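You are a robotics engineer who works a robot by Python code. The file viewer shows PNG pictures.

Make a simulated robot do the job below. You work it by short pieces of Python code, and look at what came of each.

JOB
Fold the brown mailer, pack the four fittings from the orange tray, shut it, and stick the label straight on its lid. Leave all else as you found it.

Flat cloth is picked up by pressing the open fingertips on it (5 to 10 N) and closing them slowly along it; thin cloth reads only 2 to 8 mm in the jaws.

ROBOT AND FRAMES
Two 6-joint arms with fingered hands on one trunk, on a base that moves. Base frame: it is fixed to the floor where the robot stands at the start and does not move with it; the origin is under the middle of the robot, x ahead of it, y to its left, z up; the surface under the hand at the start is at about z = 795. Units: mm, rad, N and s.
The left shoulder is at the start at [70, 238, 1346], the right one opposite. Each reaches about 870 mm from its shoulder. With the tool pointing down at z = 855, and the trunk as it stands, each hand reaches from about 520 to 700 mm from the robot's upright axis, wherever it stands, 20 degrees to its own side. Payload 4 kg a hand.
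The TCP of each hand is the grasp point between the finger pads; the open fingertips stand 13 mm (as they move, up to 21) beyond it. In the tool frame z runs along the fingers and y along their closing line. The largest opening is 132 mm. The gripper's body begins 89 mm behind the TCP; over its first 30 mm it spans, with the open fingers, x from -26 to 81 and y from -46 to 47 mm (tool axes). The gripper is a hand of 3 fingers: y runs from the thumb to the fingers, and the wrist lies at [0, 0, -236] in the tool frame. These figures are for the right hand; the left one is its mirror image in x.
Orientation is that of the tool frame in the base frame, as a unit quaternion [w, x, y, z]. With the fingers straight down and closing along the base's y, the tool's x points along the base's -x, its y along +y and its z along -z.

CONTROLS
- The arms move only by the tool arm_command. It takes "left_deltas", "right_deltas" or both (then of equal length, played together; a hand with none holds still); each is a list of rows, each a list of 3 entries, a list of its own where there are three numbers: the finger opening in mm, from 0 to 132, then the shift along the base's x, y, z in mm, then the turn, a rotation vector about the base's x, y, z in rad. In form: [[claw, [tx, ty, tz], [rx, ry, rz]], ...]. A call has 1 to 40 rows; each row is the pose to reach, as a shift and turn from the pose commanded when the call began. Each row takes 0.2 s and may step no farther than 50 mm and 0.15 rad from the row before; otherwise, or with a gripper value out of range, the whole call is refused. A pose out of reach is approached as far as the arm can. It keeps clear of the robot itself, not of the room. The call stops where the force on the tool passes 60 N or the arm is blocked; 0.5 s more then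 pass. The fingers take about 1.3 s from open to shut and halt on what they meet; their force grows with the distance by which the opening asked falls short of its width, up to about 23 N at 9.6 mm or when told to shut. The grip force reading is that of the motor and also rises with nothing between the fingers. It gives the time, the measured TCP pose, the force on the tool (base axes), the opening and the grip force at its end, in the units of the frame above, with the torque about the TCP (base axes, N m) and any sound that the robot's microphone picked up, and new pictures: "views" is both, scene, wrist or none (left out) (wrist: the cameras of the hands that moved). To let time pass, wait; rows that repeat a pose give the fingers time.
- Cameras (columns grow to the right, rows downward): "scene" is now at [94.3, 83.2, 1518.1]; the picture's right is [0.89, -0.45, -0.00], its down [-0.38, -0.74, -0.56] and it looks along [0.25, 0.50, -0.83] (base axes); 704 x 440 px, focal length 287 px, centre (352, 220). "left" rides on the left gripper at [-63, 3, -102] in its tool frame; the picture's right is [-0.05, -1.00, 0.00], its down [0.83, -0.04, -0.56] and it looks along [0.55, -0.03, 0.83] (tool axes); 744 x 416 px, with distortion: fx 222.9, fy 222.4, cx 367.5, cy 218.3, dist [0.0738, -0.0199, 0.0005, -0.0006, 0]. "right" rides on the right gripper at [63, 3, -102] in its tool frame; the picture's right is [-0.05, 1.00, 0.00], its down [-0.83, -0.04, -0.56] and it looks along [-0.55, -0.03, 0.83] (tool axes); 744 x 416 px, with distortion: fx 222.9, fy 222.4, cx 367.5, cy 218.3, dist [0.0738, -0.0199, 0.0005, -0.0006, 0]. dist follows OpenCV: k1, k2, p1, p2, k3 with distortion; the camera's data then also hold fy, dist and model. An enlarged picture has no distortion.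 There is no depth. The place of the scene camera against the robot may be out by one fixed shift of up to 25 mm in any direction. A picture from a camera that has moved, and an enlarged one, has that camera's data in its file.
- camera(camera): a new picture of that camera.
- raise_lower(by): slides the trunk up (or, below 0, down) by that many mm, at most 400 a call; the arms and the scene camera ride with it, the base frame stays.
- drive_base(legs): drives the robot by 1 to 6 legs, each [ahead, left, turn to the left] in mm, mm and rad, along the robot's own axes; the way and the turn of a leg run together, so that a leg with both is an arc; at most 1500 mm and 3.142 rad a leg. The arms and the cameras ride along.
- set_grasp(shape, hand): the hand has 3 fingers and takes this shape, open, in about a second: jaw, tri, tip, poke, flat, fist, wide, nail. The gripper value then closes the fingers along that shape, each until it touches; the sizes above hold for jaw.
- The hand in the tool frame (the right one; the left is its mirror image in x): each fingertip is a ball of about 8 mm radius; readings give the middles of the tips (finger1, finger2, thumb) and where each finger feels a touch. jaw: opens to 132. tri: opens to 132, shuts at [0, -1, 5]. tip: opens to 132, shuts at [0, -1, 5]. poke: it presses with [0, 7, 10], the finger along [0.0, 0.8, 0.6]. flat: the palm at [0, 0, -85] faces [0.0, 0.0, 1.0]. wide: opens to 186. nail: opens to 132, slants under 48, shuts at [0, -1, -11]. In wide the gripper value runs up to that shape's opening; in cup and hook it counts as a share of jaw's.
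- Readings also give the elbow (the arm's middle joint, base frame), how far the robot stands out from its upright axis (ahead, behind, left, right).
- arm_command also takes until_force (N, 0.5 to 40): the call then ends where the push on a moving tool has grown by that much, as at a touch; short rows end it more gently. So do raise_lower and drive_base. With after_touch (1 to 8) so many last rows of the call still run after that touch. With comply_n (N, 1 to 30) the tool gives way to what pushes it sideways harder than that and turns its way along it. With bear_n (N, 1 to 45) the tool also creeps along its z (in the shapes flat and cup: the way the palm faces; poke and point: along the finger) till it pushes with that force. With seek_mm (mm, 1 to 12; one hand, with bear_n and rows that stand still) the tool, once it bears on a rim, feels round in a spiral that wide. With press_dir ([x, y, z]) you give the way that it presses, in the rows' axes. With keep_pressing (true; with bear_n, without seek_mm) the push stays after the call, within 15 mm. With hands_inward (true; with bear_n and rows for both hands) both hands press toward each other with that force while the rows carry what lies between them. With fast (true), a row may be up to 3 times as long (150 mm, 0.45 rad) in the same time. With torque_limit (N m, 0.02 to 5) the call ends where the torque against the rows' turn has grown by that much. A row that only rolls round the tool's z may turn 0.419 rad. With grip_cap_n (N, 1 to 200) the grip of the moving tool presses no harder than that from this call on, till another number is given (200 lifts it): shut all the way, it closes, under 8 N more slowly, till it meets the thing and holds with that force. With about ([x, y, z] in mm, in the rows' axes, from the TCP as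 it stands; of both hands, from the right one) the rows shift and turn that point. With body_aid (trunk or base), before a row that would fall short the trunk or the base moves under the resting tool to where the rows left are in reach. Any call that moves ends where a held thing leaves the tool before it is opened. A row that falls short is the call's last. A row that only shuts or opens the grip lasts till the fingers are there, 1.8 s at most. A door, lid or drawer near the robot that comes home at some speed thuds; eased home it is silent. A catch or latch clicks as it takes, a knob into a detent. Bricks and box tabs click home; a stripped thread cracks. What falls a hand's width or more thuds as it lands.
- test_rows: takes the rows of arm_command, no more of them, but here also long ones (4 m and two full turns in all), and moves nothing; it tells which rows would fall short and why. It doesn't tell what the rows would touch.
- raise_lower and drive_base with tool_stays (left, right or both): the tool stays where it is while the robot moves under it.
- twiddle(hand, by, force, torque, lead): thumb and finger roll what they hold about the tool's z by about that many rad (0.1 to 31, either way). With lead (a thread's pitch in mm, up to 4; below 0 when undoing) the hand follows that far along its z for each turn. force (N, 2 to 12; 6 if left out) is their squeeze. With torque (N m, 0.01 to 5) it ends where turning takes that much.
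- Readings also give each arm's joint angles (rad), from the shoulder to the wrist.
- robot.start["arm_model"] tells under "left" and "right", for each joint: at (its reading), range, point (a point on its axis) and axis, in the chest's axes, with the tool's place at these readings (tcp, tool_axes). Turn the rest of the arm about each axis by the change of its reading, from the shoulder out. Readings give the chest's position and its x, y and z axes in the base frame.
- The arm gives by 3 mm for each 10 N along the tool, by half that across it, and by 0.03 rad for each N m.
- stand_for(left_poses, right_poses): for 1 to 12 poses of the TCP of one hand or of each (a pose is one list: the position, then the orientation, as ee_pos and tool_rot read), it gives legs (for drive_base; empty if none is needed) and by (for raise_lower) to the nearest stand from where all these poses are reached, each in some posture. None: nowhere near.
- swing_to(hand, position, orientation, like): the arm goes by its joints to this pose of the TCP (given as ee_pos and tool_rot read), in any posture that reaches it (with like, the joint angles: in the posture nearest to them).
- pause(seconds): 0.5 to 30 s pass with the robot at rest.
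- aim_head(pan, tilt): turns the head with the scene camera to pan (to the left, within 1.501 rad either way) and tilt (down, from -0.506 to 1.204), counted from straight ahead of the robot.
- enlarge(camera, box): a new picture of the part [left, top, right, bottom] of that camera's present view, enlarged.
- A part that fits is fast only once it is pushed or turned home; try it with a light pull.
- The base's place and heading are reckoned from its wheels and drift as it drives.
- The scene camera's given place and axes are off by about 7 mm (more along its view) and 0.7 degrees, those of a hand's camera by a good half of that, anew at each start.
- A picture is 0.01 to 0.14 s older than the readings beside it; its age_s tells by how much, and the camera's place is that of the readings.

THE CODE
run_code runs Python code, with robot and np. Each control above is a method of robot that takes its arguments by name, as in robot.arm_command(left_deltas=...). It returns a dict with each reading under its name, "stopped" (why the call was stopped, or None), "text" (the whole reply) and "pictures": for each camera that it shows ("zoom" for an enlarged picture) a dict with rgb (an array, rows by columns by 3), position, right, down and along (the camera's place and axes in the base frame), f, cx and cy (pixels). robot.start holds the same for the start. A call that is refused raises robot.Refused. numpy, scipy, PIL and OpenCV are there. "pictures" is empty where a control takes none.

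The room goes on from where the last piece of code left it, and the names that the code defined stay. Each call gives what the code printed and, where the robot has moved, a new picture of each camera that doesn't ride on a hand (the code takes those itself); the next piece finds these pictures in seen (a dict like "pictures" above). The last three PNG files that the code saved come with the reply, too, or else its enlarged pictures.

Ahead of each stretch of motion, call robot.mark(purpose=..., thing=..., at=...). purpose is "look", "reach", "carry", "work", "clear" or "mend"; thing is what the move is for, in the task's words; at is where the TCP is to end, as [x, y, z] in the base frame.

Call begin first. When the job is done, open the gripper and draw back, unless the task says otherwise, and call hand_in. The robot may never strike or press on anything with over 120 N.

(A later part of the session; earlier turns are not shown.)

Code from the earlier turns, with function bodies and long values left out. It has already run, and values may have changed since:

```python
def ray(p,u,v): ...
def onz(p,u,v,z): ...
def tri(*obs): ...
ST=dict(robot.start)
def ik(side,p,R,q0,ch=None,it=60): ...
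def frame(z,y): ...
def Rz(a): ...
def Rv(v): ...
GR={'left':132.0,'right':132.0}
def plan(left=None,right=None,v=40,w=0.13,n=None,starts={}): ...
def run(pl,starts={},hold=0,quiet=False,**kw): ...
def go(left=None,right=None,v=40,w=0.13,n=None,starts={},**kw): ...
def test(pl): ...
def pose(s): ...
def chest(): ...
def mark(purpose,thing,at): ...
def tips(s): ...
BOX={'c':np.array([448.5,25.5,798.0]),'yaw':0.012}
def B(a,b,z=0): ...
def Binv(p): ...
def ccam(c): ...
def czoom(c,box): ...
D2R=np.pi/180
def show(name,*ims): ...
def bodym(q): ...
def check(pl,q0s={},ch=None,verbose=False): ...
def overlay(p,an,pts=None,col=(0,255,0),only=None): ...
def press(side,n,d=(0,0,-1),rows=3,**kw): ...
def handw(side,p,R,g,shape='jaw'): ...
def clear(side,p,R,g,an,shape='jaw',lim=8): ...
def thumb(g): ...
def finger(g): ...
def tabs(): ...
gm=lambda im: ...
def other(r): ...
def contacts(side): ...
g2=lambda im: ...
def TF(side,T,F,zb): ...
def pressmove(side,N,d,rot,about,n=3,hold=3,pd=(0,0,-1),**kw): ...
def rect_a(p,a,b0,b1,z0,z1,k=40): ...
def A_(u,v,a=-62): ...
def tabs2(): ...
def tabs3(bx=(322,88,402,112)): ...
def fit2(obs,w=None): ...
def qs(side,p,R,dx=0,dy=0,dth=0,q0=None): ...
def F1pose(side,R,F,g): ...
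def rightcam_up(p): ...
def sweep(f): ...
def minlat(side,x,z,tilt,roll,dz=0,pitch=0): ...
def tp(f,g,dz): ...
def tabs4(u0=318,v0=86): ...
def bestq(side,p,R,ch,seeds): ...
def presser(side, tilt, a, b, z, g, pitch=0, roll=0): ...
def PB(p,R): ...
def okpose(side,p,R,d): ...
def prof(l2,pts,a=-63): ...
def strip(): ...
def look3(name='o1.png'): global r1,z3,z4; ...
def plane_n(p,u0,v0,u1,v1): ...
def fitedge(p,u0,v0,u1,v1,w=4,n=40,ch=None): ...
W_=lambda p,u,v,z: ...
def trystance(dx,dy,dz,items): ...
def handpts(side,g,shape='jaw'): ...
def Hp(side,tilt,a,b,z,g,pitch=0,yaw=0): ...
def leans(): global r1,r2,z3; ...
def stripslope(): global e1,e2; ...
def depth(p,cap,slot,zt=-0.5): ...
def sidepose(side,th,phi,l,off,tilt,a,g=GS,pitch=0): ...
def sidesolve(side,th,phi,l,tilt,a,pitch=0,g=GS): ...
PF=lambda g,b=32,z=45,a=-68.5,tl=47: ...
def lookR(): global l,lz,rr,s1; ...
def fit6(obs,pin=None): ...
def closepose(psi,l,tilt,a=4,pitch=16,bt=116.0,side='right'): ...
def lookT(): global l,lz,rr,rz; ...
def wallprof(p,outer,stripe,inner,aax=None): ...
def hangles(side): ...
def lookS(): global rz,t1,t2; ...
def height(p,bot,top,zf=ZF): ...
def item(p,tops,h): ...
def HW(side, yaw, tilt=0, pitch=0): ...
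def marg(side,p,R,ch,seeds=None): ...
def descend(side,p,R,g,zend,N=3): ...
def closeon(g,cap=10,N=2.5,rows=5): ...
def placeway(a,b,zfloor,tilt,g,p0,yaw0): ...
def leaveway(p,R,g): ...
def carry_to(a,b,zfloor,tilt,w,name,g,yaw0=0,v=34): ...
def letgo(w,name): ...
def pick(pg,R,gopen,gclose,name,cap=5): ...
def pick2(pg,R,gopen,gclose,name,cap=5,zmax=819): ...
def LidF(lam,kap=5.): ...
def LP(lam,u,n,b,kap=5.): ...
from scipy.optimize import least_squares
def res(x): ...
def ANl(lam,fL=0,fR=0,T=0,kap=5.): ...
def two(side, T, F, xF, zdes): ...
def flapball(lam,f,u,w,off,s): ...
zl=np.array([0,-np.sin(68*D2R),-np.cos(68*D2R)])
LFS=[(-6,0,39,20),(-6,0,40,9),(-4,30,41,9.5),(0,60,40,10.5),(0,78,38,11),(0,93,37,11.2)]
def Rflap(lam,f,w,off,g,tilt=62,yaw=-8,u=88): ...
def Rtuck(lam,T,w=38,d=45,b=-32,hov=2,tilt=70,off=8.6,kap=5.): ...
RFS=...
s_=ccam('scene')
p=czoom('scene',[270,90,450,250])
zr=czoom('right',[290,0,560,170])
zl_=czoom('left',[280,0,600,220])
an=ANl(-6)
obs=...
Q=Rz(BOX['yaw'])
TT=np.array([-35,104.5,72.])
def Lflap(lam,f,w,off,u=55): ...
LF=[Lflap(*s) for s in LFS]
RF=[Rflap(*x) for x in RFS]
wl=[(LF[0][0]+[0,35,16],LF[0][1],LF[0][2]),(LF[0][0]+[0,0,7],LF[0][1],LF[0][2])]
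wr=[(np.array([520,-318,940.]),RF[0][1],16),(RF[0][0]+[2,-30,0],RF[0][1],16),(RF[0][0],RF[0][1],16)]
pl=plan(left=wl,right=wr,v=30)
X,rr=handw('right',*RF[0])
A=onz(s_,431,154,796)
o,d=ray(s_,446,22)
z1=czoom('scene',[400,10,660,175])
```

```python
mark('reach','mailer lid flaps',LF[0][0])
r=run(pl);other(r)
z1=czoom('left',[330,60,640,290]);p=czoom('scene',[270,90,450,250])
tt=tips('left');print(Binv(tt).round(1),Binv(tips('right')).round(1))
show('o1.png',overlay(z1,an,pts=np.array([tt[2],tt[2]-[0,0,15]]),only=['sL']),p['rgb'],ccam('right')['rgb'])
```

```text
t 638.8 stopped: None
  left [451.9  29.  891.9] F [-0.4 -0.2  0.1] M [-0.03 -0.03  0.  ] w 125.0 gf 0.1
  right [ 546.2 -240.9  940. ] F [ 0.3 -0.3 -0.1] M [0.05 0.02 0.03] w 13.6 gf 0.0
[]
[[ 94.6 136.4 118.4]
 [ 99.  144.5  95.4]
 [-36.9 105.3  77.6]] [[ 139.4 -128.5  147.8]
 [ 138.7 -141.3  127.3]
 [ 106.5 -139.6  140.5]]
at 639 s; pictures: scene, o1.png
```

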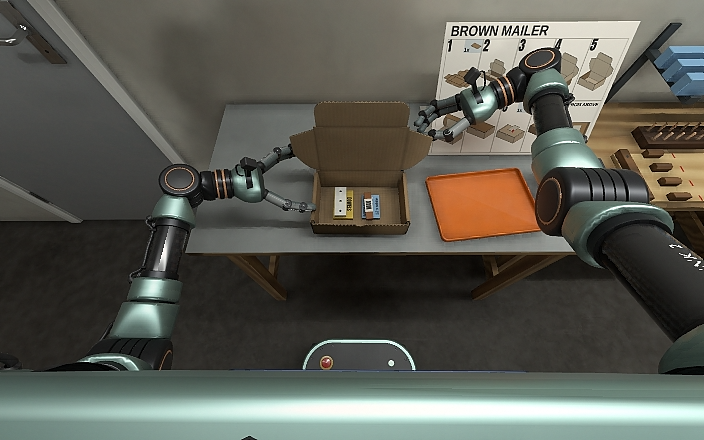

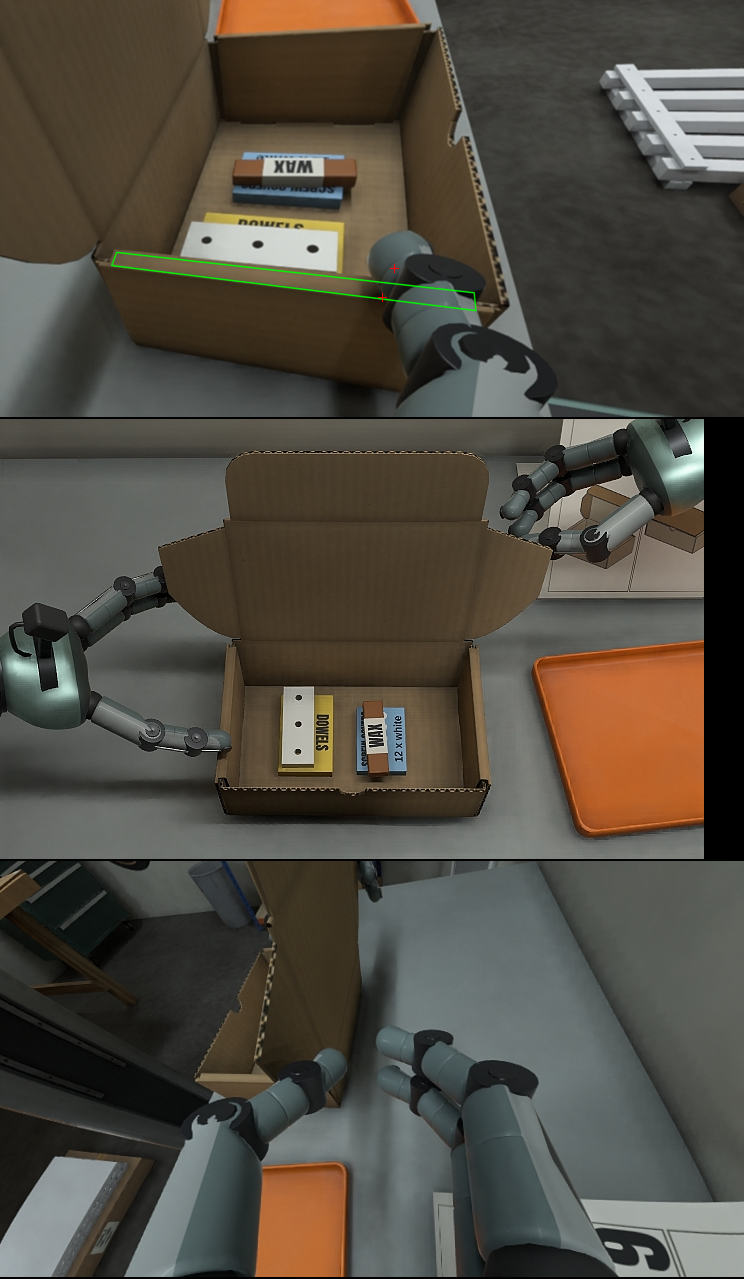

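```python
mark('work','mailer (hold it down)',LF[0][0])
pL,RL_=pose('left')
r=go(left=[(pL+[1,-1.5,-12],RL_,GR['left'])],v=5,until_force=3);print(Binv(tips('left')).round(1));contacts('left')
r=press('left',18,rows=4);print(Binv(tips('left')).round(1));contacts('left');other(r)
p=czoom('scene',[270,90,450,250]);z1=czoom('left',[330,60,640,290])
show('o1.png',overlay(p,an),z1['rgb'])
```

```text
left 3 rows; err 0.0 margins [1.23 0.71 0.94 1.31 0.72 2.93] body 0.472 jump 0.03 q_end [ 0.08  0.31  0.    1.54  1.55 -1.29 -0.07]
t 640.0 stopped: stopped in row 3 (left hand): the force on the tool changed by as much as was asked; the commanded pose now lies on the row's line, as far along as the tool got
  left [453.2  27.3 885.3] F [0.2 0.4 0.9] M [-0.06  0.1  -0.02] w 125.0 gf 0.1
  right [ 546.6 -241.2  940. ] F [ 0.3 -0.3 -1. ] M [ 0.01 -0.    0.01] w 13.6 gf 0.0
  > left_touch: [-, -, [6.9, -72.6, 8.4]]
[[ 96.  134.7 111.5]
 [100.3 142.9  88.5]
 [-35.6 103.5  71.2]]
[None, None, [6.9, -72.6, 8.4]]
[-35.6 102.1  63.5] n [ 0.01 -0.18 -0.98] 7.8
t 641.3 stopped: None
  left [453.3  27.4 882.4] F [-0.6 -0.1 15.4] M [-0.37  1.13 -0.03] w 123.4 gf 0.2
  right [ 545.4 -241.1  941.4] F [-0.7 -0.4  0.1] M [ 0.01 -0.02 -0.03] w 13.6 gf 0.1
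  > left_mean force: [-0.18, 0.46, 12.85]
  > left_touch: [-, -, [4.5, -76.6, 7.3]]
  > right_mean force: [-0.2, -0.07, 0.03]
[[ 96.7 135.4 106.7]
 [ 98.9 142.6  84.3]
 [-35.9 103.2  70.6]]
[None, None, [4.5, -76.6, 7.3]]
[-40.4 100.8  64.8] n [-0.58 -0.31 -0.75] 7.7
[]
at 641 s; pictures: scene, o1.png
```

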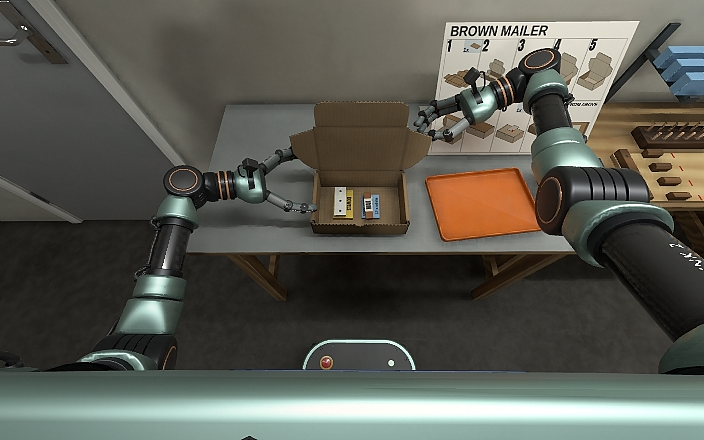

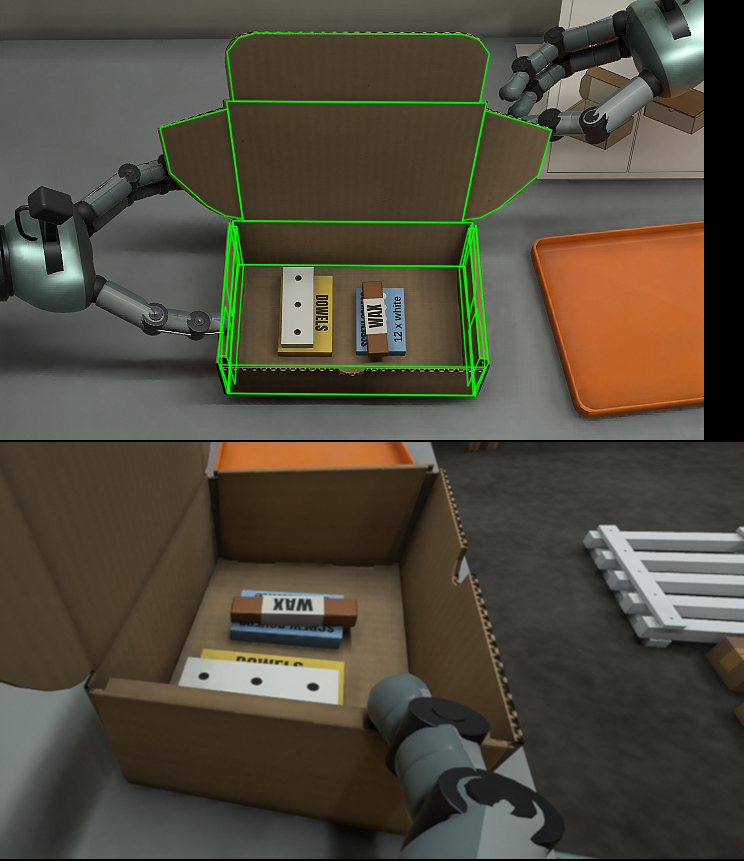

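```python
mark('work','mailer left dust flap',LF[3][0])
LF45=Lflap(-2,45,40.5,10)
pl=plan(left=[LF[1],LF[2],LF45],n=10,starts={'left':LF[0]})
r=run(pl,starts={'left':LF[0]});print(Binv(tips('left')).round(1));contacts('left');other(r)
p=czoom('scene',[270,90,450,250]);z1=czoom('left',[200,0,640,290])
show('o1.png',overlay(p,ANl(-2,45)),z1['rgb'])
```

```text
t 643.8 stopped: None
  left [435.3  25.5 885.1] F [ 5.6  0.2 18.2] M [-0.48  0.79  0.15] w 82.7 gf 0.1
  right [ 545.7 -241.2  941.3] F [0.  0.2 0.6] M [ 0.    0.   -0.01] w 13.6 gf 0.1
  > left_touch: [[-14.1, 44.0, 4.3], -, [4.8, -54.3, 9.4]]
[[ 55.9 132.3 112.5]
 [ 60.1 139.5  90.1]
 [-29.2 104.1  71.6]]
[[-14.1, 44.0, 4.3], None, [4.8, -54.3, 9.4]]
[ 50.  130.4 112.7] n [-0.95 -0.31  0.04] 6.2
[-31.8  98.7  64.3] n [-0.28 -0.57 -0.77] 9.4
[]
at 644 s; pictures: scene, o1.png
```

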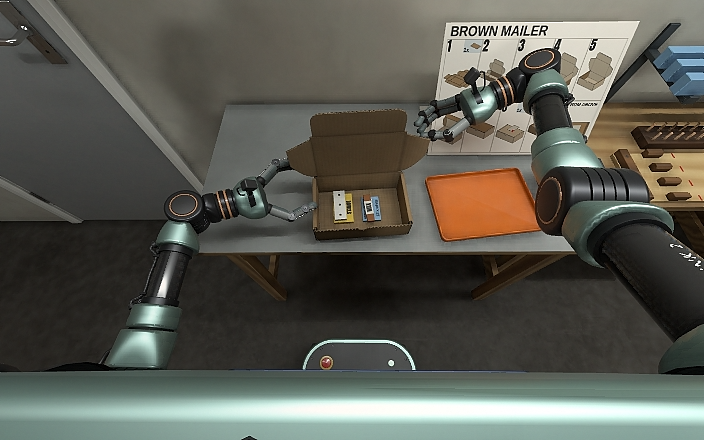

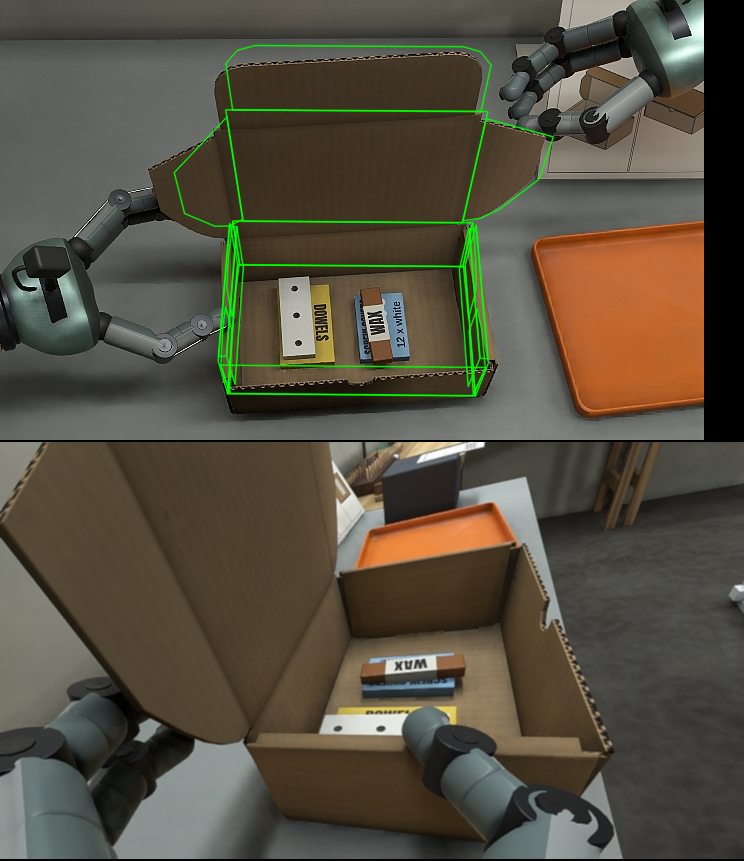

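```python
zr=ccam('right');show('o1.png',p['rgb'],z1['rgb'],zr['rgb'])
obs=[(p,232,413,(-67.5,107.5,-1.5)),(p,486,400,(-67.5,-107.5,-1.5)),(z1,248,741-442,(67,109.5,63)),(z1,600,757-442,(-67,109.5,63)),(z1,283,817-442,(67,108.2,-1.5))]
x=fit2(obs)
print(ST['left_fingertips'],ST['left_grasp_force'],GR)
print(r['text'])
```

```text
[ 413.12 -101.39    0.06] [2.2 1.7 1.9 2.3 2.3]
[[-12.1, 49.8, 5.0], [11.8, 49.2, 4.7], [0.2, -47.9, 4.2]] 0.1 {'left': 83.49036489114448, 'right': 16.0}
time_s: 643.8
left_ee_pos: [428.1, 527.3, 885.1]
left_tool_rot: [0.602, 0.455, 0.626, -0.196]
left_contact_force: [5.4, 1.4, 18.2]
left_moment: [-0.63, 0.67, 0.15]
left_grip_width: 82.7
left_grasp_force: 0.1
left_shape: wide
left_fingertips: [[-12.1, 49.8, 5.0], [11.8, 49.2, 4.7], [0.2, -47.9, 4.2]]
left_touch: [[-14.1, 44.0, 4.3], -, [4.8, -54.3, 9.4]]
left_joint angles: [-0.059, 0.323, 0.0, 1.651, 1.669, -1.136, -0.204]
left_elbow: [-20.8, 649.4, 956.1]
right_ee_pos: [591.7, 289.5, 941.3]
right_tool_rot: [-0.452, 0.513, 0.68, 0.265]
right_contact_force: [0.0, 0.2, 0.6]
right_moment: [0.0, 0.0, -0.01]
right_grip_width: 13.6
right_grasp_force: 0.1
right_shape: wide
right_fingertips: [[11.9, 16.3, 6.6], [-12.2, 16.0, 4.8], [-0.7, -16.8, 5.8]]
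right_joint angles: [0.885, 0.18, 0.0, 0.66, 1.187, -1.855, -0.054]
right_elbow: [354.2, 77.3, 1083.0]
left joints allow a turn about the tool's z of: [2.793, -3.142]
trunk travel left (down, up): [-706.0, 234.0]
robot x, y, heading: [-26.8, 298.5, 0.206]
stands out: [692.0, 263.0, 399.0, 397.0]
chest position: [-28.4, 297.4, 1261.5]
chest axes: [[0.9786, 0.2056, -0.0018], [-0.2056, 0.9786, 0.0002], [0.0018, 0.0001, 1.0]]
head pan, tilt: [0.0, 1.098]
at 644 s; pictures: o1.png
```

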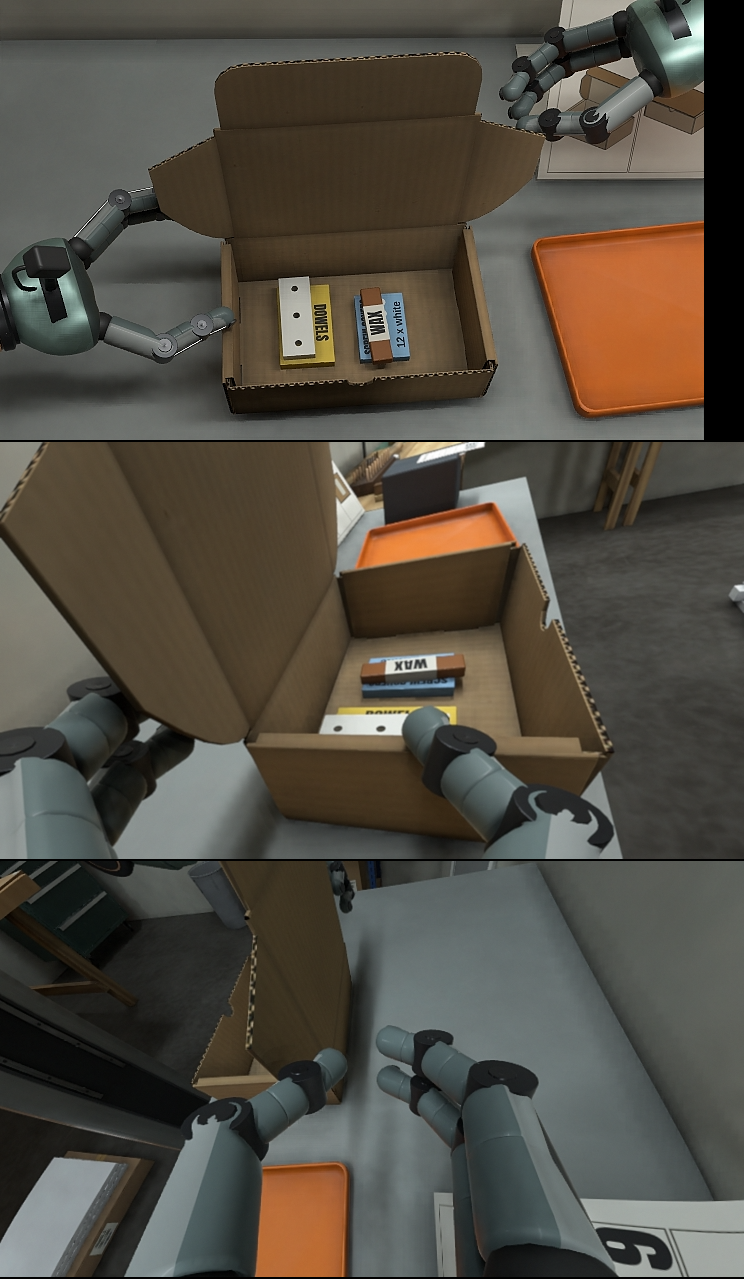

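```python
def ptm(k,lam,fL,fR,T):
    if k[0]=='B': return np.array(k[1:],float)
    if k[0]=='L': return LP(lam,k[1],0,k[2])
    if k[0]=='dL': return flapball(lam,fL,k[1],k[2],0,1)
    if k[0]=='dR': return flapball(lam,fR,k[1],k[2],0,-1)
    if k[0]=='T': return LP(lam,128.5+k[1]*np.cos(T*D2R),k[1]*np.sin(T*D2R),k[2])
LS=dict(lam=-3.,fL=10.,fR=0.,T=0.)
def fitall(obs,fixbox=False):
    x0=np.r_[BOX['c'][:2],BOX['yaw'],LS['lam'],LS['fL'],LS['fR'],LS['T']]
    def f(x):
        r=[]
        for p_,u,v,k in obs:
            o,d=ray(p_,u,v);e=np.r_[x[:2],798]+Rz(x[2])@ptm(k,*x[3:])-o;r+=list(e-d*(e@d))
        w=np.array([1e3,1e3,1e5]) if fixbox else np.array([.01,.01,1])
        return np.r_[r,(x[:3]-x0[:3])*w,(x[3:]-x0[3:])*.003]
    s=least_squares(f,x0);print('c',s.x[:2].round(1),'yaw',s.x[2].round(3),'lam,fL,fR,T',s.x[3:].round(1),np.linalg.norm(s.fun[:-7].reshape(-1,3),axis=1).round(1));return s.x
def setall(x):
    global Q
    BOX['c']=np.r_[x[:2],798.];BOX['yaw']=float(x[2]);Q=Rz(BOX['yaw']);LS.update(lam=x[3],fL=x[4],fR=x[5],T=x[6])
def ANs(): return ANl(LS['lam'],LS['fL'],LS['fR'],LS['T'])
obs=[(p,232,413,('B',-67.5,107.5,-1.5)),(p,486,400,('B',-67.5,-107.5,-1.5)),(z1,248,299,('B',67,109.5,63)),(z1,600,315,('B',-67,109.5,63)),(z1,283,375,('B',67,108.2,-1.5)),
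(p,150,170,('dL',103.5,54)),(z1,2,83,('dL',56.5,54)),(p,216,129,('L',128.5,96)),(p,482,115,('L',128.5,-96)),(p,545,134,('dR',103.5,54)),(zr,248,1047-861,('dR',56.5,54)),(p,240,61,('T',57,70))]
x=fitall(obs);setall(x)
print(Binv(tips('left')).round(1));contacts('left')
print(clear('left',*pose('left'),82.7,ANs()))
show('o1.png',overlay(p,ANs()),overlay(z1,ANs()))
```

```text
c [410.6 -98.2] yaw 0.072 lam,fL,fR,T [-11.6  31.   44.6  22.8] [ 3.1  4.1  5.3  4.3  4.9  5.6 46.5 12.4 13.3 17.2 15.2  3. ]
[[ 78.  126.8 112.5]
 [ 82.8 133.7  90.1]
 [ -8.9 105.2  71.6]]
[[-14.1, 44.0, 4.3], None, [4.8, -54.3, 9.4]]
[ 72.  125.4 112.7] n [-0.97 -0.24  0.04] 6.2
[-12.  100.   64.3] n [-0.33 -0.55 -0.77] 9.4
{'dL': (2.7, 'f2tip'), 'oL': (-1.9, 'thtip'), 'sL': (-2.3, 'thtip'), 'iL': (-1.7, 'thtip')}
at 644 s; pictures: o1.png
```

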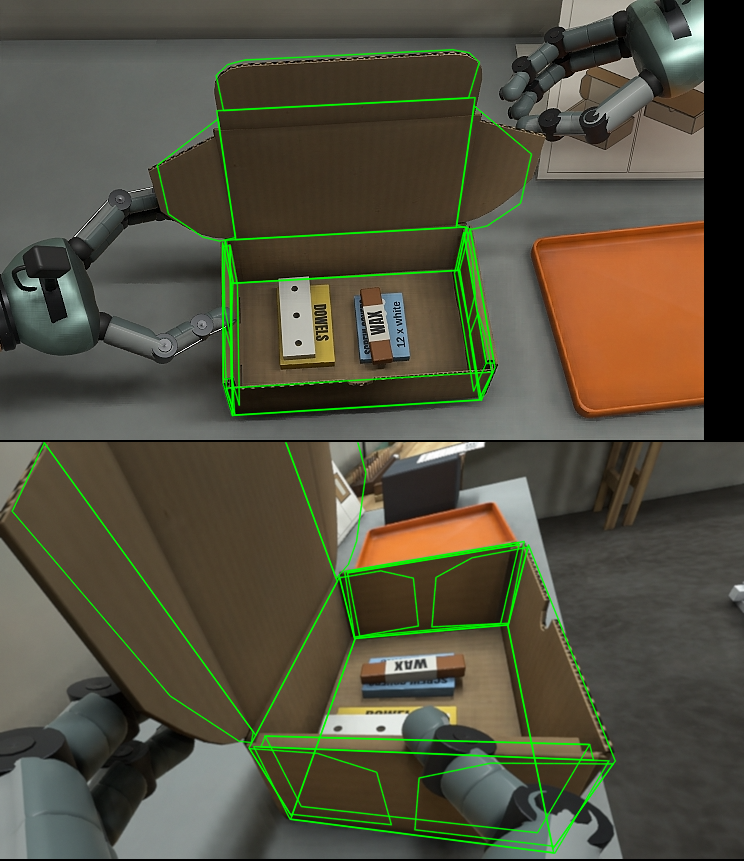

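```python
obs[6]=(z1,2,83,('dL',103.5,54));obs+=[(z1,138,268,('dL',56.5,54)),(zr,255,74,('dR',103.5,54))]
x=fitall(obs);setall(x)
print(Binv(tips('left')).round(1));contacts('left')
print(clear('left',*pose('left'),82.7,ANs()))
show('o1.png',overlay(p,ANs()),overlay(z1,ANs()),overlay(zr,ANs()))
```

```text
c [412.4 -99.4] yaw 0.101 lam,fL,fR,T [-14.1  27.   55.7  28.3] [ 5.1  3.9  6.2  3.3  6.2  7.   2.6 14.7 20.6 20.4  9.9  1.9  5.3 33.8]
[[ 80.  125.8 112.5]
 [ 84.9 132.6  90.1]
 [ -7.5 106.7  71.6]]
[[-14.1, 44.0, 4.3], None, [4.8, -54.3, 9.4]]
[ 73.9 124.6 112.7] n [-0.98 -0.21  0.04] 6.2
[-10.8 101.6  64.3] n [-0.34 -0.54 -0.77] 9.4
{'dL': (-0.1, 'f2tip'), 'oL': (-1.9, 'thtip'), 'sL': (-2.1, 'thtip'), 'iL': (-0.8, 'thtip')}
at 644 s; pictures: o1.png
```

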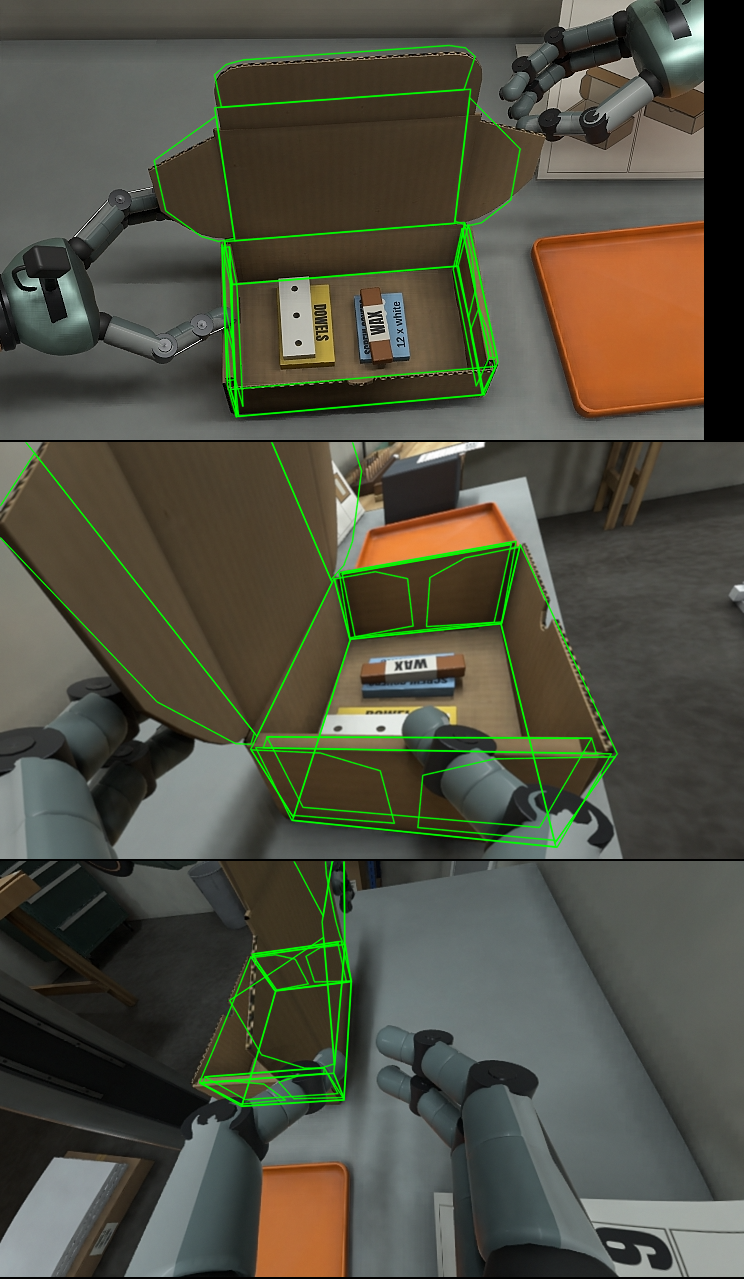

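```python
obs[10]=(zr,248,186,('dR',103.5,54));obs[-1]=(zr,255,74,('dR',121.5,0))
LS.update(lam=0.,fL=10.,fR=0.,T=0.)
x=fitall(obs);setall(x)
print(Binv(tips('left')).round(1));contacts('left')
print(clear('left',*pose('left'),82.7,ANs()))
show('o1.png',overlay(p,ANs()),overlay(z1,ANs()),overlay(zr,ANs()))
```

```text
c [413.4 -99.5] yaw 0.069 lam,fL,fR,T [-0.8 11.9  0.2 -5.2] [1.  3.4 3.7 2.7 2.2 0.6 3.3 1.9 1.7 3.7 4.  4.3 4.3 4.8]
[[ 75.  128.5 112.5]
 [ 79.7 135.3  90.1]
 [-11.9 106.6  71.6]]
[[-14.1, 44.0, 4.3], None, [4.8, -54.3, 9.4]]
[ 69.  127.  112.7] n [-0.97 -0.24  0.04] 6.2
[-15.  101.4  64.3] n [-0.33 -0.55 -0.77] 9.4
{'dL': (-0.6, 'f2tip'), 'oL': (-1.8, 'thtip'), 'sL': (-2.2, 'thtip'), 'iL': (-0.9, 'thtip')}
at 644 s; pictures: o1.png
```

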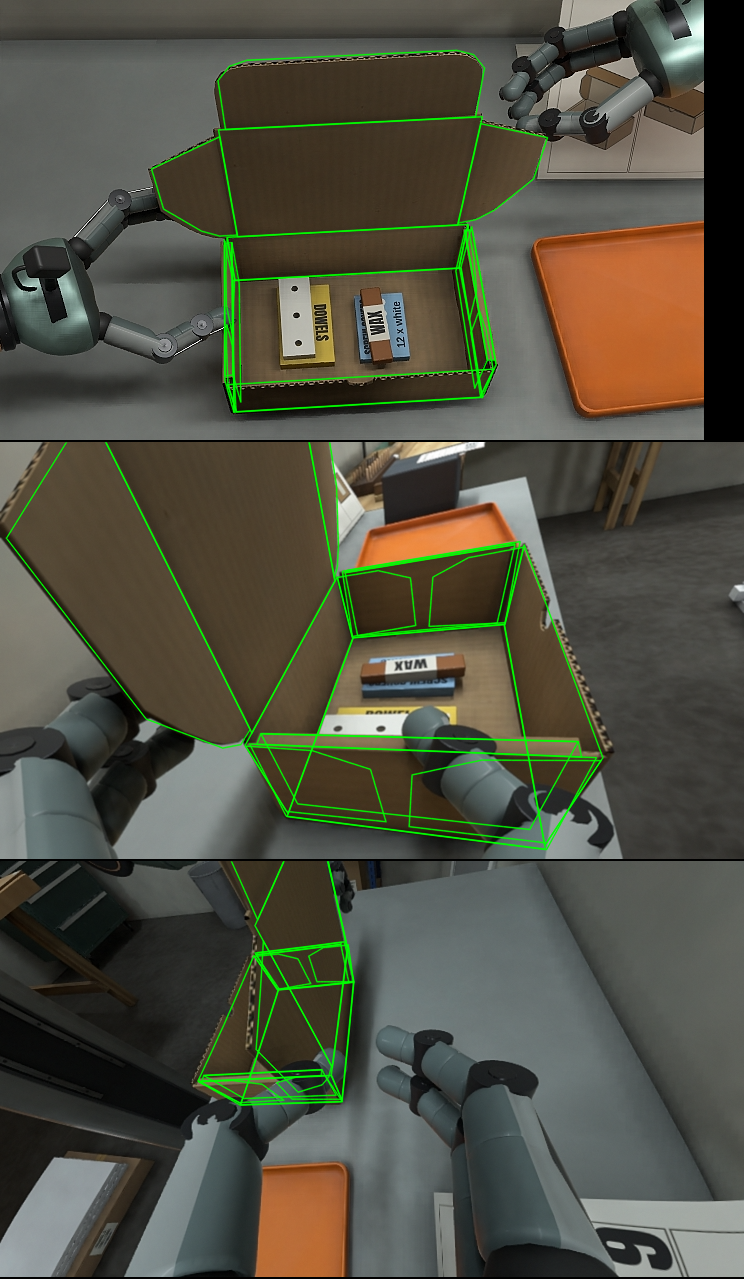

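```python
def Pflap(side,lam,f,al,lag=0,lead=0,g=0,u=94,w=32,back=0):
    s=1 if side=='left' else -1;H,eu,en=LidF(lam);bb=np.array([0,s,0.])
    fr=f*D2R;ew=bb*np.cos(fr)+en*np.sin(fr);ef=en*np.cos(fr)-bb*np.sin(fr)
    z=-(np.cos(al*D2R)*eu+np.sin(al*D2R)*ew);y=-ef
    ax=np.cross(ew,ef)   # positive turn about it folds the flap further
    zl__=z*np.cos(lag*D2R)-y*np.sin(lag*D2R);yl=y*np.cos(lag*D2R)+z*np.sin(lag*D2R)
    R=Rv(ax*lead*D2R)@frame(zl__,yl)
    P=H+u*eu+bb*96.5+w*ew
    return (B(*(P-(5+back)*R[:,2])),Q@R,g)
keep=dict(BOX);BOX=dict(c=np.array([420,-101,798.]),yaw=0.);Q=Rz(0)
cp,cR=chest()
for dz in(0,60,120):
  for dx in(0,-60):
    for al in(20,35):
        out=[]
        for side in('left','right'):
            q=np.array(ST[side+'_joint angles']);row=[]
            for lam,f,lag in[(-3,0,0),(-2,30,0),(0,60,8),(0,93,20),(25,93,20),(50,93,20)]:
                x=Pflap(side,lam,f,al,lag);q,e,mg,_=ik(side,x[0],x[1],q,(cp+[dx,0,dz],cR))
                row.append(round(float(min(bodym(q),mg.min(),q[3]-.3)),2) if e<1 else -round(float(e)))
            out.append(row)
        print(dz,dx,al,out,q.round(2))
BOX=keep;Q=Rz(BOX['yaw'])
```

```text
0 0 20 [[-50, -34, -21, -0.12, -20, -0.2], [-49, -33, -19, -0.19, -54, -9]] [-0.57 -0.4   0.    2.17  0.7  -0.65  0.57]
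0 0 35 [[-7, 0.12, 0.05, -0.22, -20, -0.13], [-8, 0.1, -0.02, -25, -46, -0.18]] [-0.58 -0.34  0.    2.    1.47 -0.47 -0.18]
0 -60 20 [[-2, 0.01, 0.04, -0.01, -0.17, -0.13], [0.0, 0.02, 0.03, -0.06, -0.24, -0.19]] [-0.36 -0.35  0.    2.04  0.56 -0.64  0.78]
0 -60 35 [[0.08, 0.19, 0.09, -0.11, -0.19, -0.09], [0.09, 0.19, 0.04, -0.17, -9, -0.14]] [-0.39 -0.3   0.    1.88  1.32 -0.41  0.01]
60 0 20 [[-5, 0.05, -0.02, -0.09, -0.2, -0.1], [-4, 0.02, -0.08, -0.15, -12, -0.16]] [-0.54 -0.32  0.    1.97  0.91 -0.49  0.43]
60 0 35 [[0.1, 0.21, 0.07, -0.16, -0.19, -0.06], [0.09, 0.16, 0.0, -0.23, -6, -0.1]] [-0.52 -0.26  0.    1.77  1.89 -0.45 -0.56]
60 -60 20 [[0.13, 0.14, 0.06, -0.03, -0.11, -0.07], [0.14, 0.1, 0.01, -0.07, -0.17, -0.11]] [-0.34 -0.27  0.    1.85  0.76 -0.48  0.63]
60 -60 35 [[0.21, 0.23, 0.09, -0.08, -0.12, -0.03], [0.21, 0.19, 0.04, -0.13, -0.18, -0.07]] [-0.34 -0.23  0.    1.66  1.81 -0.38 -0.45]
120 0 20 [[0.14, 0.06, -0.0, -0.06, -0.12, -0.04], [0.14, 0.01, -0.05, -0.11, -0.18, -0.08]] [-0.48 -0.24  0.    1.74  1.27 -0.37  0.12]
120 0 35 [[0.23, 0.2, 0.08, -0.11, -0.1, -0.01], [0.23, 0.16, 0.03, -0.16, -0.16, -0.04]] [-0.42 -0.2   0.    1.51  2.26 -0.51 -0.92]
120 -60 20 [[0.25, 0.13, 0.05, -0.01, -0.06, -0.02], [0.22, 0.1, 0.01, -0.05, -0.11, -0.05]] [-0.3  -0.21  0.    1.62  1.12 -0.35  0.3 ]
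120 -60 35 [[0.35, 0.21, 0.1, -0.05, -0.06, 0.01], [0.32, 0.18, 0.05, -0.09, -0.11, -0.02]] [-0.25 -0.18  0.    1.39  2.25 -0.46 -0.88]
at 644 s; pictures: none, as the robot has not moved
```

```python
keep=dict(BOX);BOX=dict(c=np.array([420,-102.6,798.]),yaw=0.);Q=Rz(0)
for dz in(0,80,160):
  for dx in(0,-50,-100):
    for a0,a1,lg in((35,10,28),(35,10,34),(35,35,34),(45,20,38)):
        out=[]
        for side in('right',):
            q=np.array(ST[side+'_joint angles']);row=[]
            for lam,f,al,lag in[(-3,0,a0,-8),(-2,30,a0,-3),(0,60,(a0+a1)/2,lg*.45),(0,92,a1+5,lg),(25,92,a1,lg),(48,92,a1,lg)]:
                x=Pflap(side,lam,f,al,lag)
                for k in(0,1): q,e,mg,_=ik(side,x[0],x[1],q,(cp+[dx,0,dz],cR))
                row.append(round(float(min(bodym(q),mg.min(),q[3]-.3)),2) if e<1 else -round(float(e)))
            out.append(row)
        print(dz,dx,(a0,a1,lg),out,q.round(2))
BOX=keep;Q=Rz(BOX['yaw'])
```

```text
0 0 (35, 10, 28) [[0.06, 0.12, -13, 0.0, -0.08, -0.08]] [-0.43 -0.24  0.    2.24  0.54 -0.97  1.02]
0 0 (35, 10, 34) [[0.06, 0.12, -13, 0.09, 0.07, 0.08]] [-0.39 -0.08  0.    2.2   0.72 -0.97  1.05]
0 0 (35, 35, 34) [[0.06, 0.12, 0.12, 0.06, 0.05, 0.09]] [-0.48 -0.07  0.    2.    1.43 -0.61  0.12]
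0 0 (45, 20, 38) [[0.18, 0.26, 0.13, 0.15, 0.15, 0.16]] [-0.42 -0.    0.    2.11  1.02 -0.79  0.74]
0 -50 (35, 10, 28) [[0.13, 0.18, 0.04, 0.07, -0.02, -0.03]] [-0.26 -0.19  0.    2.11  0.51 -0.98  1.1 ]
0 -50 (35, 10, 34) [[0.13, 0.18, 0.04, 0.14, 0.09, 0.09]] [-0.22 -0.07  0.    2.07  0.7  -0.98  1.09]
0 -50 (35, 35, 34) [[0.13, 0.18, 0.14, 0.08, 0.07, 0.1]] [-0.32 -0.06  0.    1.89  1.36 -0.6   0.21]
0 -50 (45, 20, 38) [[0.23, 0.25, 0.16, 0.15, 0.15, 0.16]] [-0.26 -0.    0.    1.99  0.99 -0.81  0.79]
0 -100 (35, 10, 28) [[0.24, 0.23, 0.15, 0.14, 0.02, 0.0]] [-0.1  -0.16  0.    1.96  0.5  -0.97  1.15]
0 -100 (35, 10, 34) [[0.24, 0.23, 0.15, 0.2, 0.11, 0.1]] [-0.06 -0.06  0.    1.92  0.7  -0.98  1.11]
0 -100 (35, 35, 34) [[0.24, 0.23, 0.19, 0.1, 0.09, 0.1]] [-0.17 -0.06  0.    1.76  1.33 -0.6   0.26]
0 -100 (45, 20, 38) [[0.3, 0.28, 0.21, 0.2, 0.15, 0.16]] [-0.1  -0.    0.    1.84  0.98 -0.82  0.81]
80 0 (35, 10, 28) [[0.23, 0.14, 0.01, 0.02, -0.02, -0.0]] [-0.43 -0.16  0.    1.99  0.71 -0.75  0.86]
80 0 (35, 10, 34) [[0.23, 0.14, 0.05, 0.11, 0.09, 0.1]] [-0.39 -0.06  0.    1.95  0.89 -0.78  0.82]
80 0 (35, 35, 34) [[0.23, 0.14, 0.13, 0.08, 0.09, 0.11]] [-0.42 -0.05  0.    1.7   1.79 -0.61 -0.3 ]
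80 0 (45, 20, 38) [[0.32, 0.24, 0.13, 0.15, 0.15, 0.16]] [-0.39 -0.    0.    1.84  1.27 -0.69  0.41]
80 -50 (35, 10, 28) [[0.28, 0.15, 0.06, 0.06, 0.01, 0.02]] [-0.27 -0.14  0.    1.87  0.67 -0.76  0.94]
80 -50 (35, 10, 34) [[0.28, 0.15, 0.1, 0.12, 0.11, 0.11]] [-0.24 -0.05  0.    1.82  0.86 -0.8   0.87]
80 -50 (35, 35, 34) [[0.28, 0.15, 0.13, 0.1, 0.1, 0.11]] [-0.27 -0.05  0.    1.59  1.74 -0.59 -0.23]
80 -50 (45, 20, 38) [[0.34, 0.23, 0.14, 0.15, 0.16, 0.16]] [-0.24 -0.    0.    1.72  1.23 -0.7   0.46]
80 -100 (35, 10, 28) [[0.33, 0.2, 0.13, 0.12, 0.04, 0.04]] [-0.11 -0.12  0.    1.73  0.66 -0.76  0.98]
80 -100 (35, 10, 34) [[0.33, 0.2, 0.16, 0.18, 0.12, 0.12]] [-0.08 -0.04  0.    1.68  0.85 -0.8   0.89]
80 -100 (35, 35, 34) [[0.33, 0.2, 0.17, 0.11, 0.11, 0.12]] [-0.12 -0.04  0.    1.46  1.73 -0.58 -0.2 ]
80 -100 (45, 20, 38) [[0.39, 0.25, 0.18, 0.17, 0.16, 0.16]] [-0.09 -0.    0.    1.58  1.22 -0.7   0.48]
160 0 (35, 10, 28) [[0.22, 0.14, 0.04, 0.05, 0.03, 0.05]] [-0.37 -0.11  0.    1.69  0.97 -0.57  0.6 ]
160 0 (35, 10, 34) [[0.22, 0.14, 0.07, 0.12, 0.11, 0.12]] [-0.33 -0.04  0.    1.65  1.14 -0.65  0.51]
160 0 (35, 35, 34) [[0.22, 0.14, 0.13, 0.1, 0.11, 0.12]] [-0.29 -0.04  0.    1.32  2.12 -0.7  -0.69]
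160 0 (45, 20, 38) [[0.29, 0.23, 0.14, 0.15, 0.16, 0.16]] [-0.31 -0.    0.    1.51  1.58 -0.65  0.02]
160 -50 (35, 10, 28) [[0.27, 0.15, 0.06, 0.07, 0.05, 0.06]] [-0.22 -0.1   0.    1.58  0.92 -0.58  0.66]
160 -50 (35, 10, 34) [[0.27, 0.15, 0.09, 0.12, 0.12, 0.12]] [-0.19 -0.04  0.    1.52  1.11 -0.65  0.55]
160 -50 (35, 35, 34) [[0.27, 0.15, 0.14, 0.11, 0.11, 0.13]] [-0.15 -0.03  0.    1.2   2.1  -0.68 -0.66]
160 -50 (45, 20, 38) [[0.33, 0.22, 0.14, 0.15, 0.16, 0.16]] [-0.16 -0.    0.    1.38  1.55 -0.65  0.06]
160 -100 (35, 10, 28) [[0.24, 0.2, 0.13, 0.12, 0.06, 0.07]] [-0.07 -0.09  0.    1.43  0.91 -0.57  0.69]
160 -100 (35, 10, 34) [[0.24, 0.2, 0.16, 0.17, 0.12, 0.13]] [-0.03 -0.03  0.    1.37  1.11 -0.65  0.56]
160 -100 (35, 35, 34) [[0.24, 0.2, 0.16, 0.12, 0.12, 0.13]] [ 0.01 -0.03  0.    1.03  2.11 -0.68 -0.67]
160 -100 (45, 20, 38) [[-3, 0.24, 0.18, 0.17, 0.16, 0.16]] [-0.01 -0.    0.    1.23  1.56 -0.65  0.05]
at 644 s; pictures: none, as the robot has not moved
```

```python
pL,RL_=pose('left');g0=GR['left']
w1=(pL+RL_@(thumb(g0)-thumb(106)),RL_,106)
PL0=Pflap('left',-4,3,37,-3,g=46);PR0=Pflap('right',-4,0,37,-3,g=46)
w2=(w1[0]+[4,4,16],RL_,98)
wl=[w1,w2,PL0]
pb=Pflap('right',-4,0,42,-3,g=30,back=42)
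wr=[(pb[0]+[22,0,-6],pb[1],24),Pflap('right',-4,0,40,-3,g=46,back=34),PR0]
pl=plan(left=wl,right=wr,v=25,w=.1);print(check(pl))
an=ANl(-4,3,0)
for x in pl['right']: print(x[0].round(0),round(x[2]),clear('right',*x,an,lim=12))
for x in pl['left']: print(x[0].round(0),round(x[2]),clear('left',*x,an,lim=12))
print(test(pl))
```

```text
left 10 rows; err 0.0 margins [1.14 0.55 0.76 1.18 0.06 2.49] body 0.352 jump 0.14 q_end [ 0.49  0.15  0.    1.66  0.85 -1.95  0.51]
   right 7 [ 502.13 -245.2   978.87] [ 0.66  0.13  0.    1.44  0.9  -2.01  0.34] 5.6 0.378
   right 8 [ 501.42 -235.22  967.1 ] [ 0.64  0.09  0.    1.44  0.83 -2.01  0.32] 3.8 0.337
right 10 rows; err 5.6 margins [1.78 0.45 0.75 1.71 0.   2.67] body 0.296 jump 0.13 q_end [ 0.63  0.05  0.    1.44  0.77 -2.01  0.3 ]
False
[ 542. -243.  948.] 17 {'dR': (6.8, 'thmid')}
[ 539. -245.  954.] 19 {'dR': (4.3, 'thtip')}
[ 535. -247.  960.] 20 {'dR': (2.5, 'thtip')}
[ 532. -249.  967.] 21 {'dR': (1.8, 'thtip')}
[ 529. -251.  973.] 22 {'dR': (2.8, 'thtip')}
[ 525. -253.  979.] 24 {'dR': (7.2, 'thtip')}
[ 513. -250.  981.] 35 {}
[ 502. -245.  979.] 46 {}
[ 501. -235.  967.] 46 {}
[ 501. -225.  955.] 46 {}
[445.  29. 888.] 105 {'eFL': (8.9, 'thtip'), 'dL': (6.2, 'f2mid'), 'oL': (-1.9, 'thtip'), 'sL': (-2.3, 'thtip'), 'iL': (-1.1, 'thtip')}
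[450.  33. 906.] 97 {'dL': (9.4, 'f2mid')}
[454.  34. 912.] 90 {'dL': (10.6, 'f2mid')}
[458.  34. 918.] 84 {}
[462.  35. 924.] 78 {}
[465.  35. 931.] 71 {}
[469.  36. 937.] 65 {}
[473.  36. 943.] 59 {}
[477.  37. 949.] 52 {}
[481.  37. 955.] 46 {}
right hand would fall short: row 8, 9 (row 8: joint 5 at its end (1 is at the shoulder); short by 8.0 mm and 0.017 rad; the last pose is in reach with the trunk moved by 50.0 mm; with body_aid the robot looks for a place from which the rows are in reach)
left fingertips at the last pose, as now bent (base frame): [[517.0, 552.0, 949.0], [510.0, 570.0, 935.0], [421.0, 529.0, 945.0]]
right fingertips at the last pose, as now bent (base frame): [[556.0, 313.0, 957.0], [560.0, 293.0, 944.0], [527.0, 295.0, 952.0]]
None
at 644 s; pictures: scene
```

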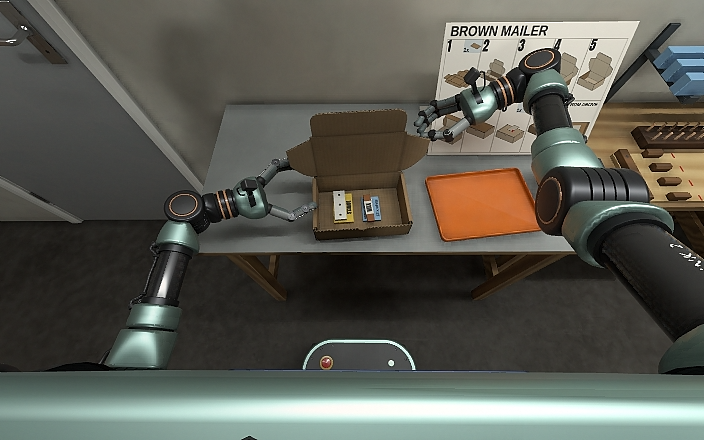

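```python
PL0=Pflap('left',-4,3,44,-6,g=46);PR0=Pflap('right',-4,0,44,-6,g=46)
w1b=(w1[0],RL_,106)
pb=Pflap('right',-4,0,54,-3,g=30,back=44)
wr=[(pb[0]+[26,0,-6],pb[1],22),Pflap('right',-4,0,50,-6,g=46,back=36),PR0]
a_=plan(left=[w1],n=3);pr_=plan(right=wr,n=13)
b_=plan(left=[w2,PL0],n=10,starts={'left':w1})
pl={'left':a_['left']+b_['left'],'right':pr_['right']}
ok=check(pl);cl=[clear('right',*x,an,lim=5) for x in pl['right']];print(cl)
if ok and not any(cl):
    mark('mend','mailer dust flaps (grip them both)',PL0[0])
    r=run(pl);other(r)
    p=czoom('scene',[270,90,450,250]);zl_=ccam('left');zr=ccam('right')
    show('o1.png',overlay(p,an),overlay(zl_,an),overlay(zr,an))
```

```text
left 13 rows; err 0.0 margins [1.12 0.62 0.76 1.18 0.2  2.47] body 0.401 jump 0.11 q_end [ 0.41  0.22  0.    1.7   1.   -1.81  0.53]
right 13 rows; err 0.0 margins [1.72 0.51 0.72 1.68 0.1  2.65] body 0.339 jump 0.11 q_end [ 0.57  0.11  0.    1.47  0.93 -1.91  0.32]
[{}, {}, {}, {}, {}, {}, {}, {}, {}, {}, {}, {}, {}]
t 646.9 stopped: None
  left [475.2  37.5 947. ] F [0.2 0.4 0.6] M [ 0.03 -0.03  0.02] w 46.5 gf 0.0
  right [ 501.3 -225.8  955.7] F [-0.8  0.4  1.1] M [-0.02  0.    0.03] w 47.1 gf 0.1
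[]
at 647 s; pictures: scene, o1.png
```

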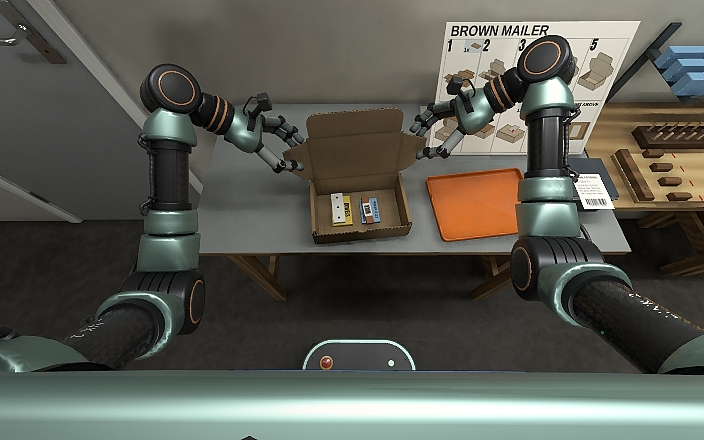

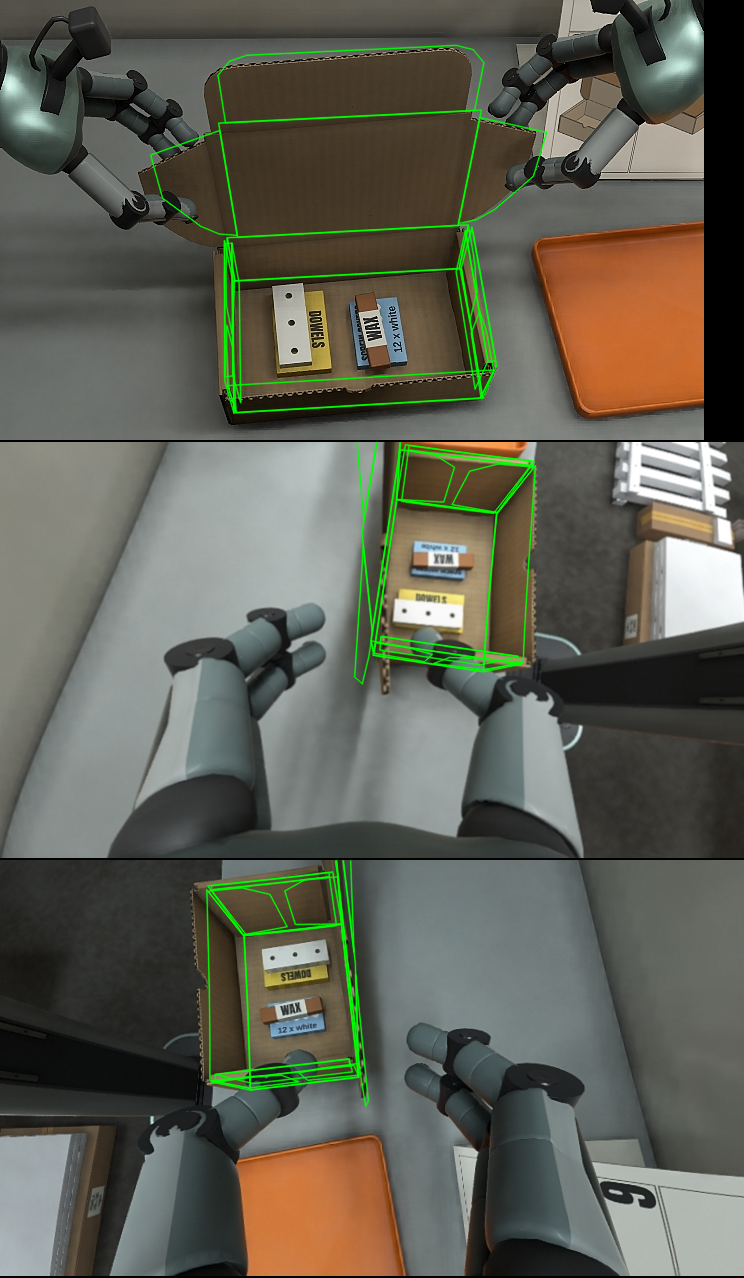

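```python
zl2=czoom('left',[340,0,560,270]);zr2=czoom('right',[170,0,400,270])
show('o1.png',p['rgb'],zl2['rgb'],zr2['rgb'])
```

```text
at 647 s; pictures: o1.png
```

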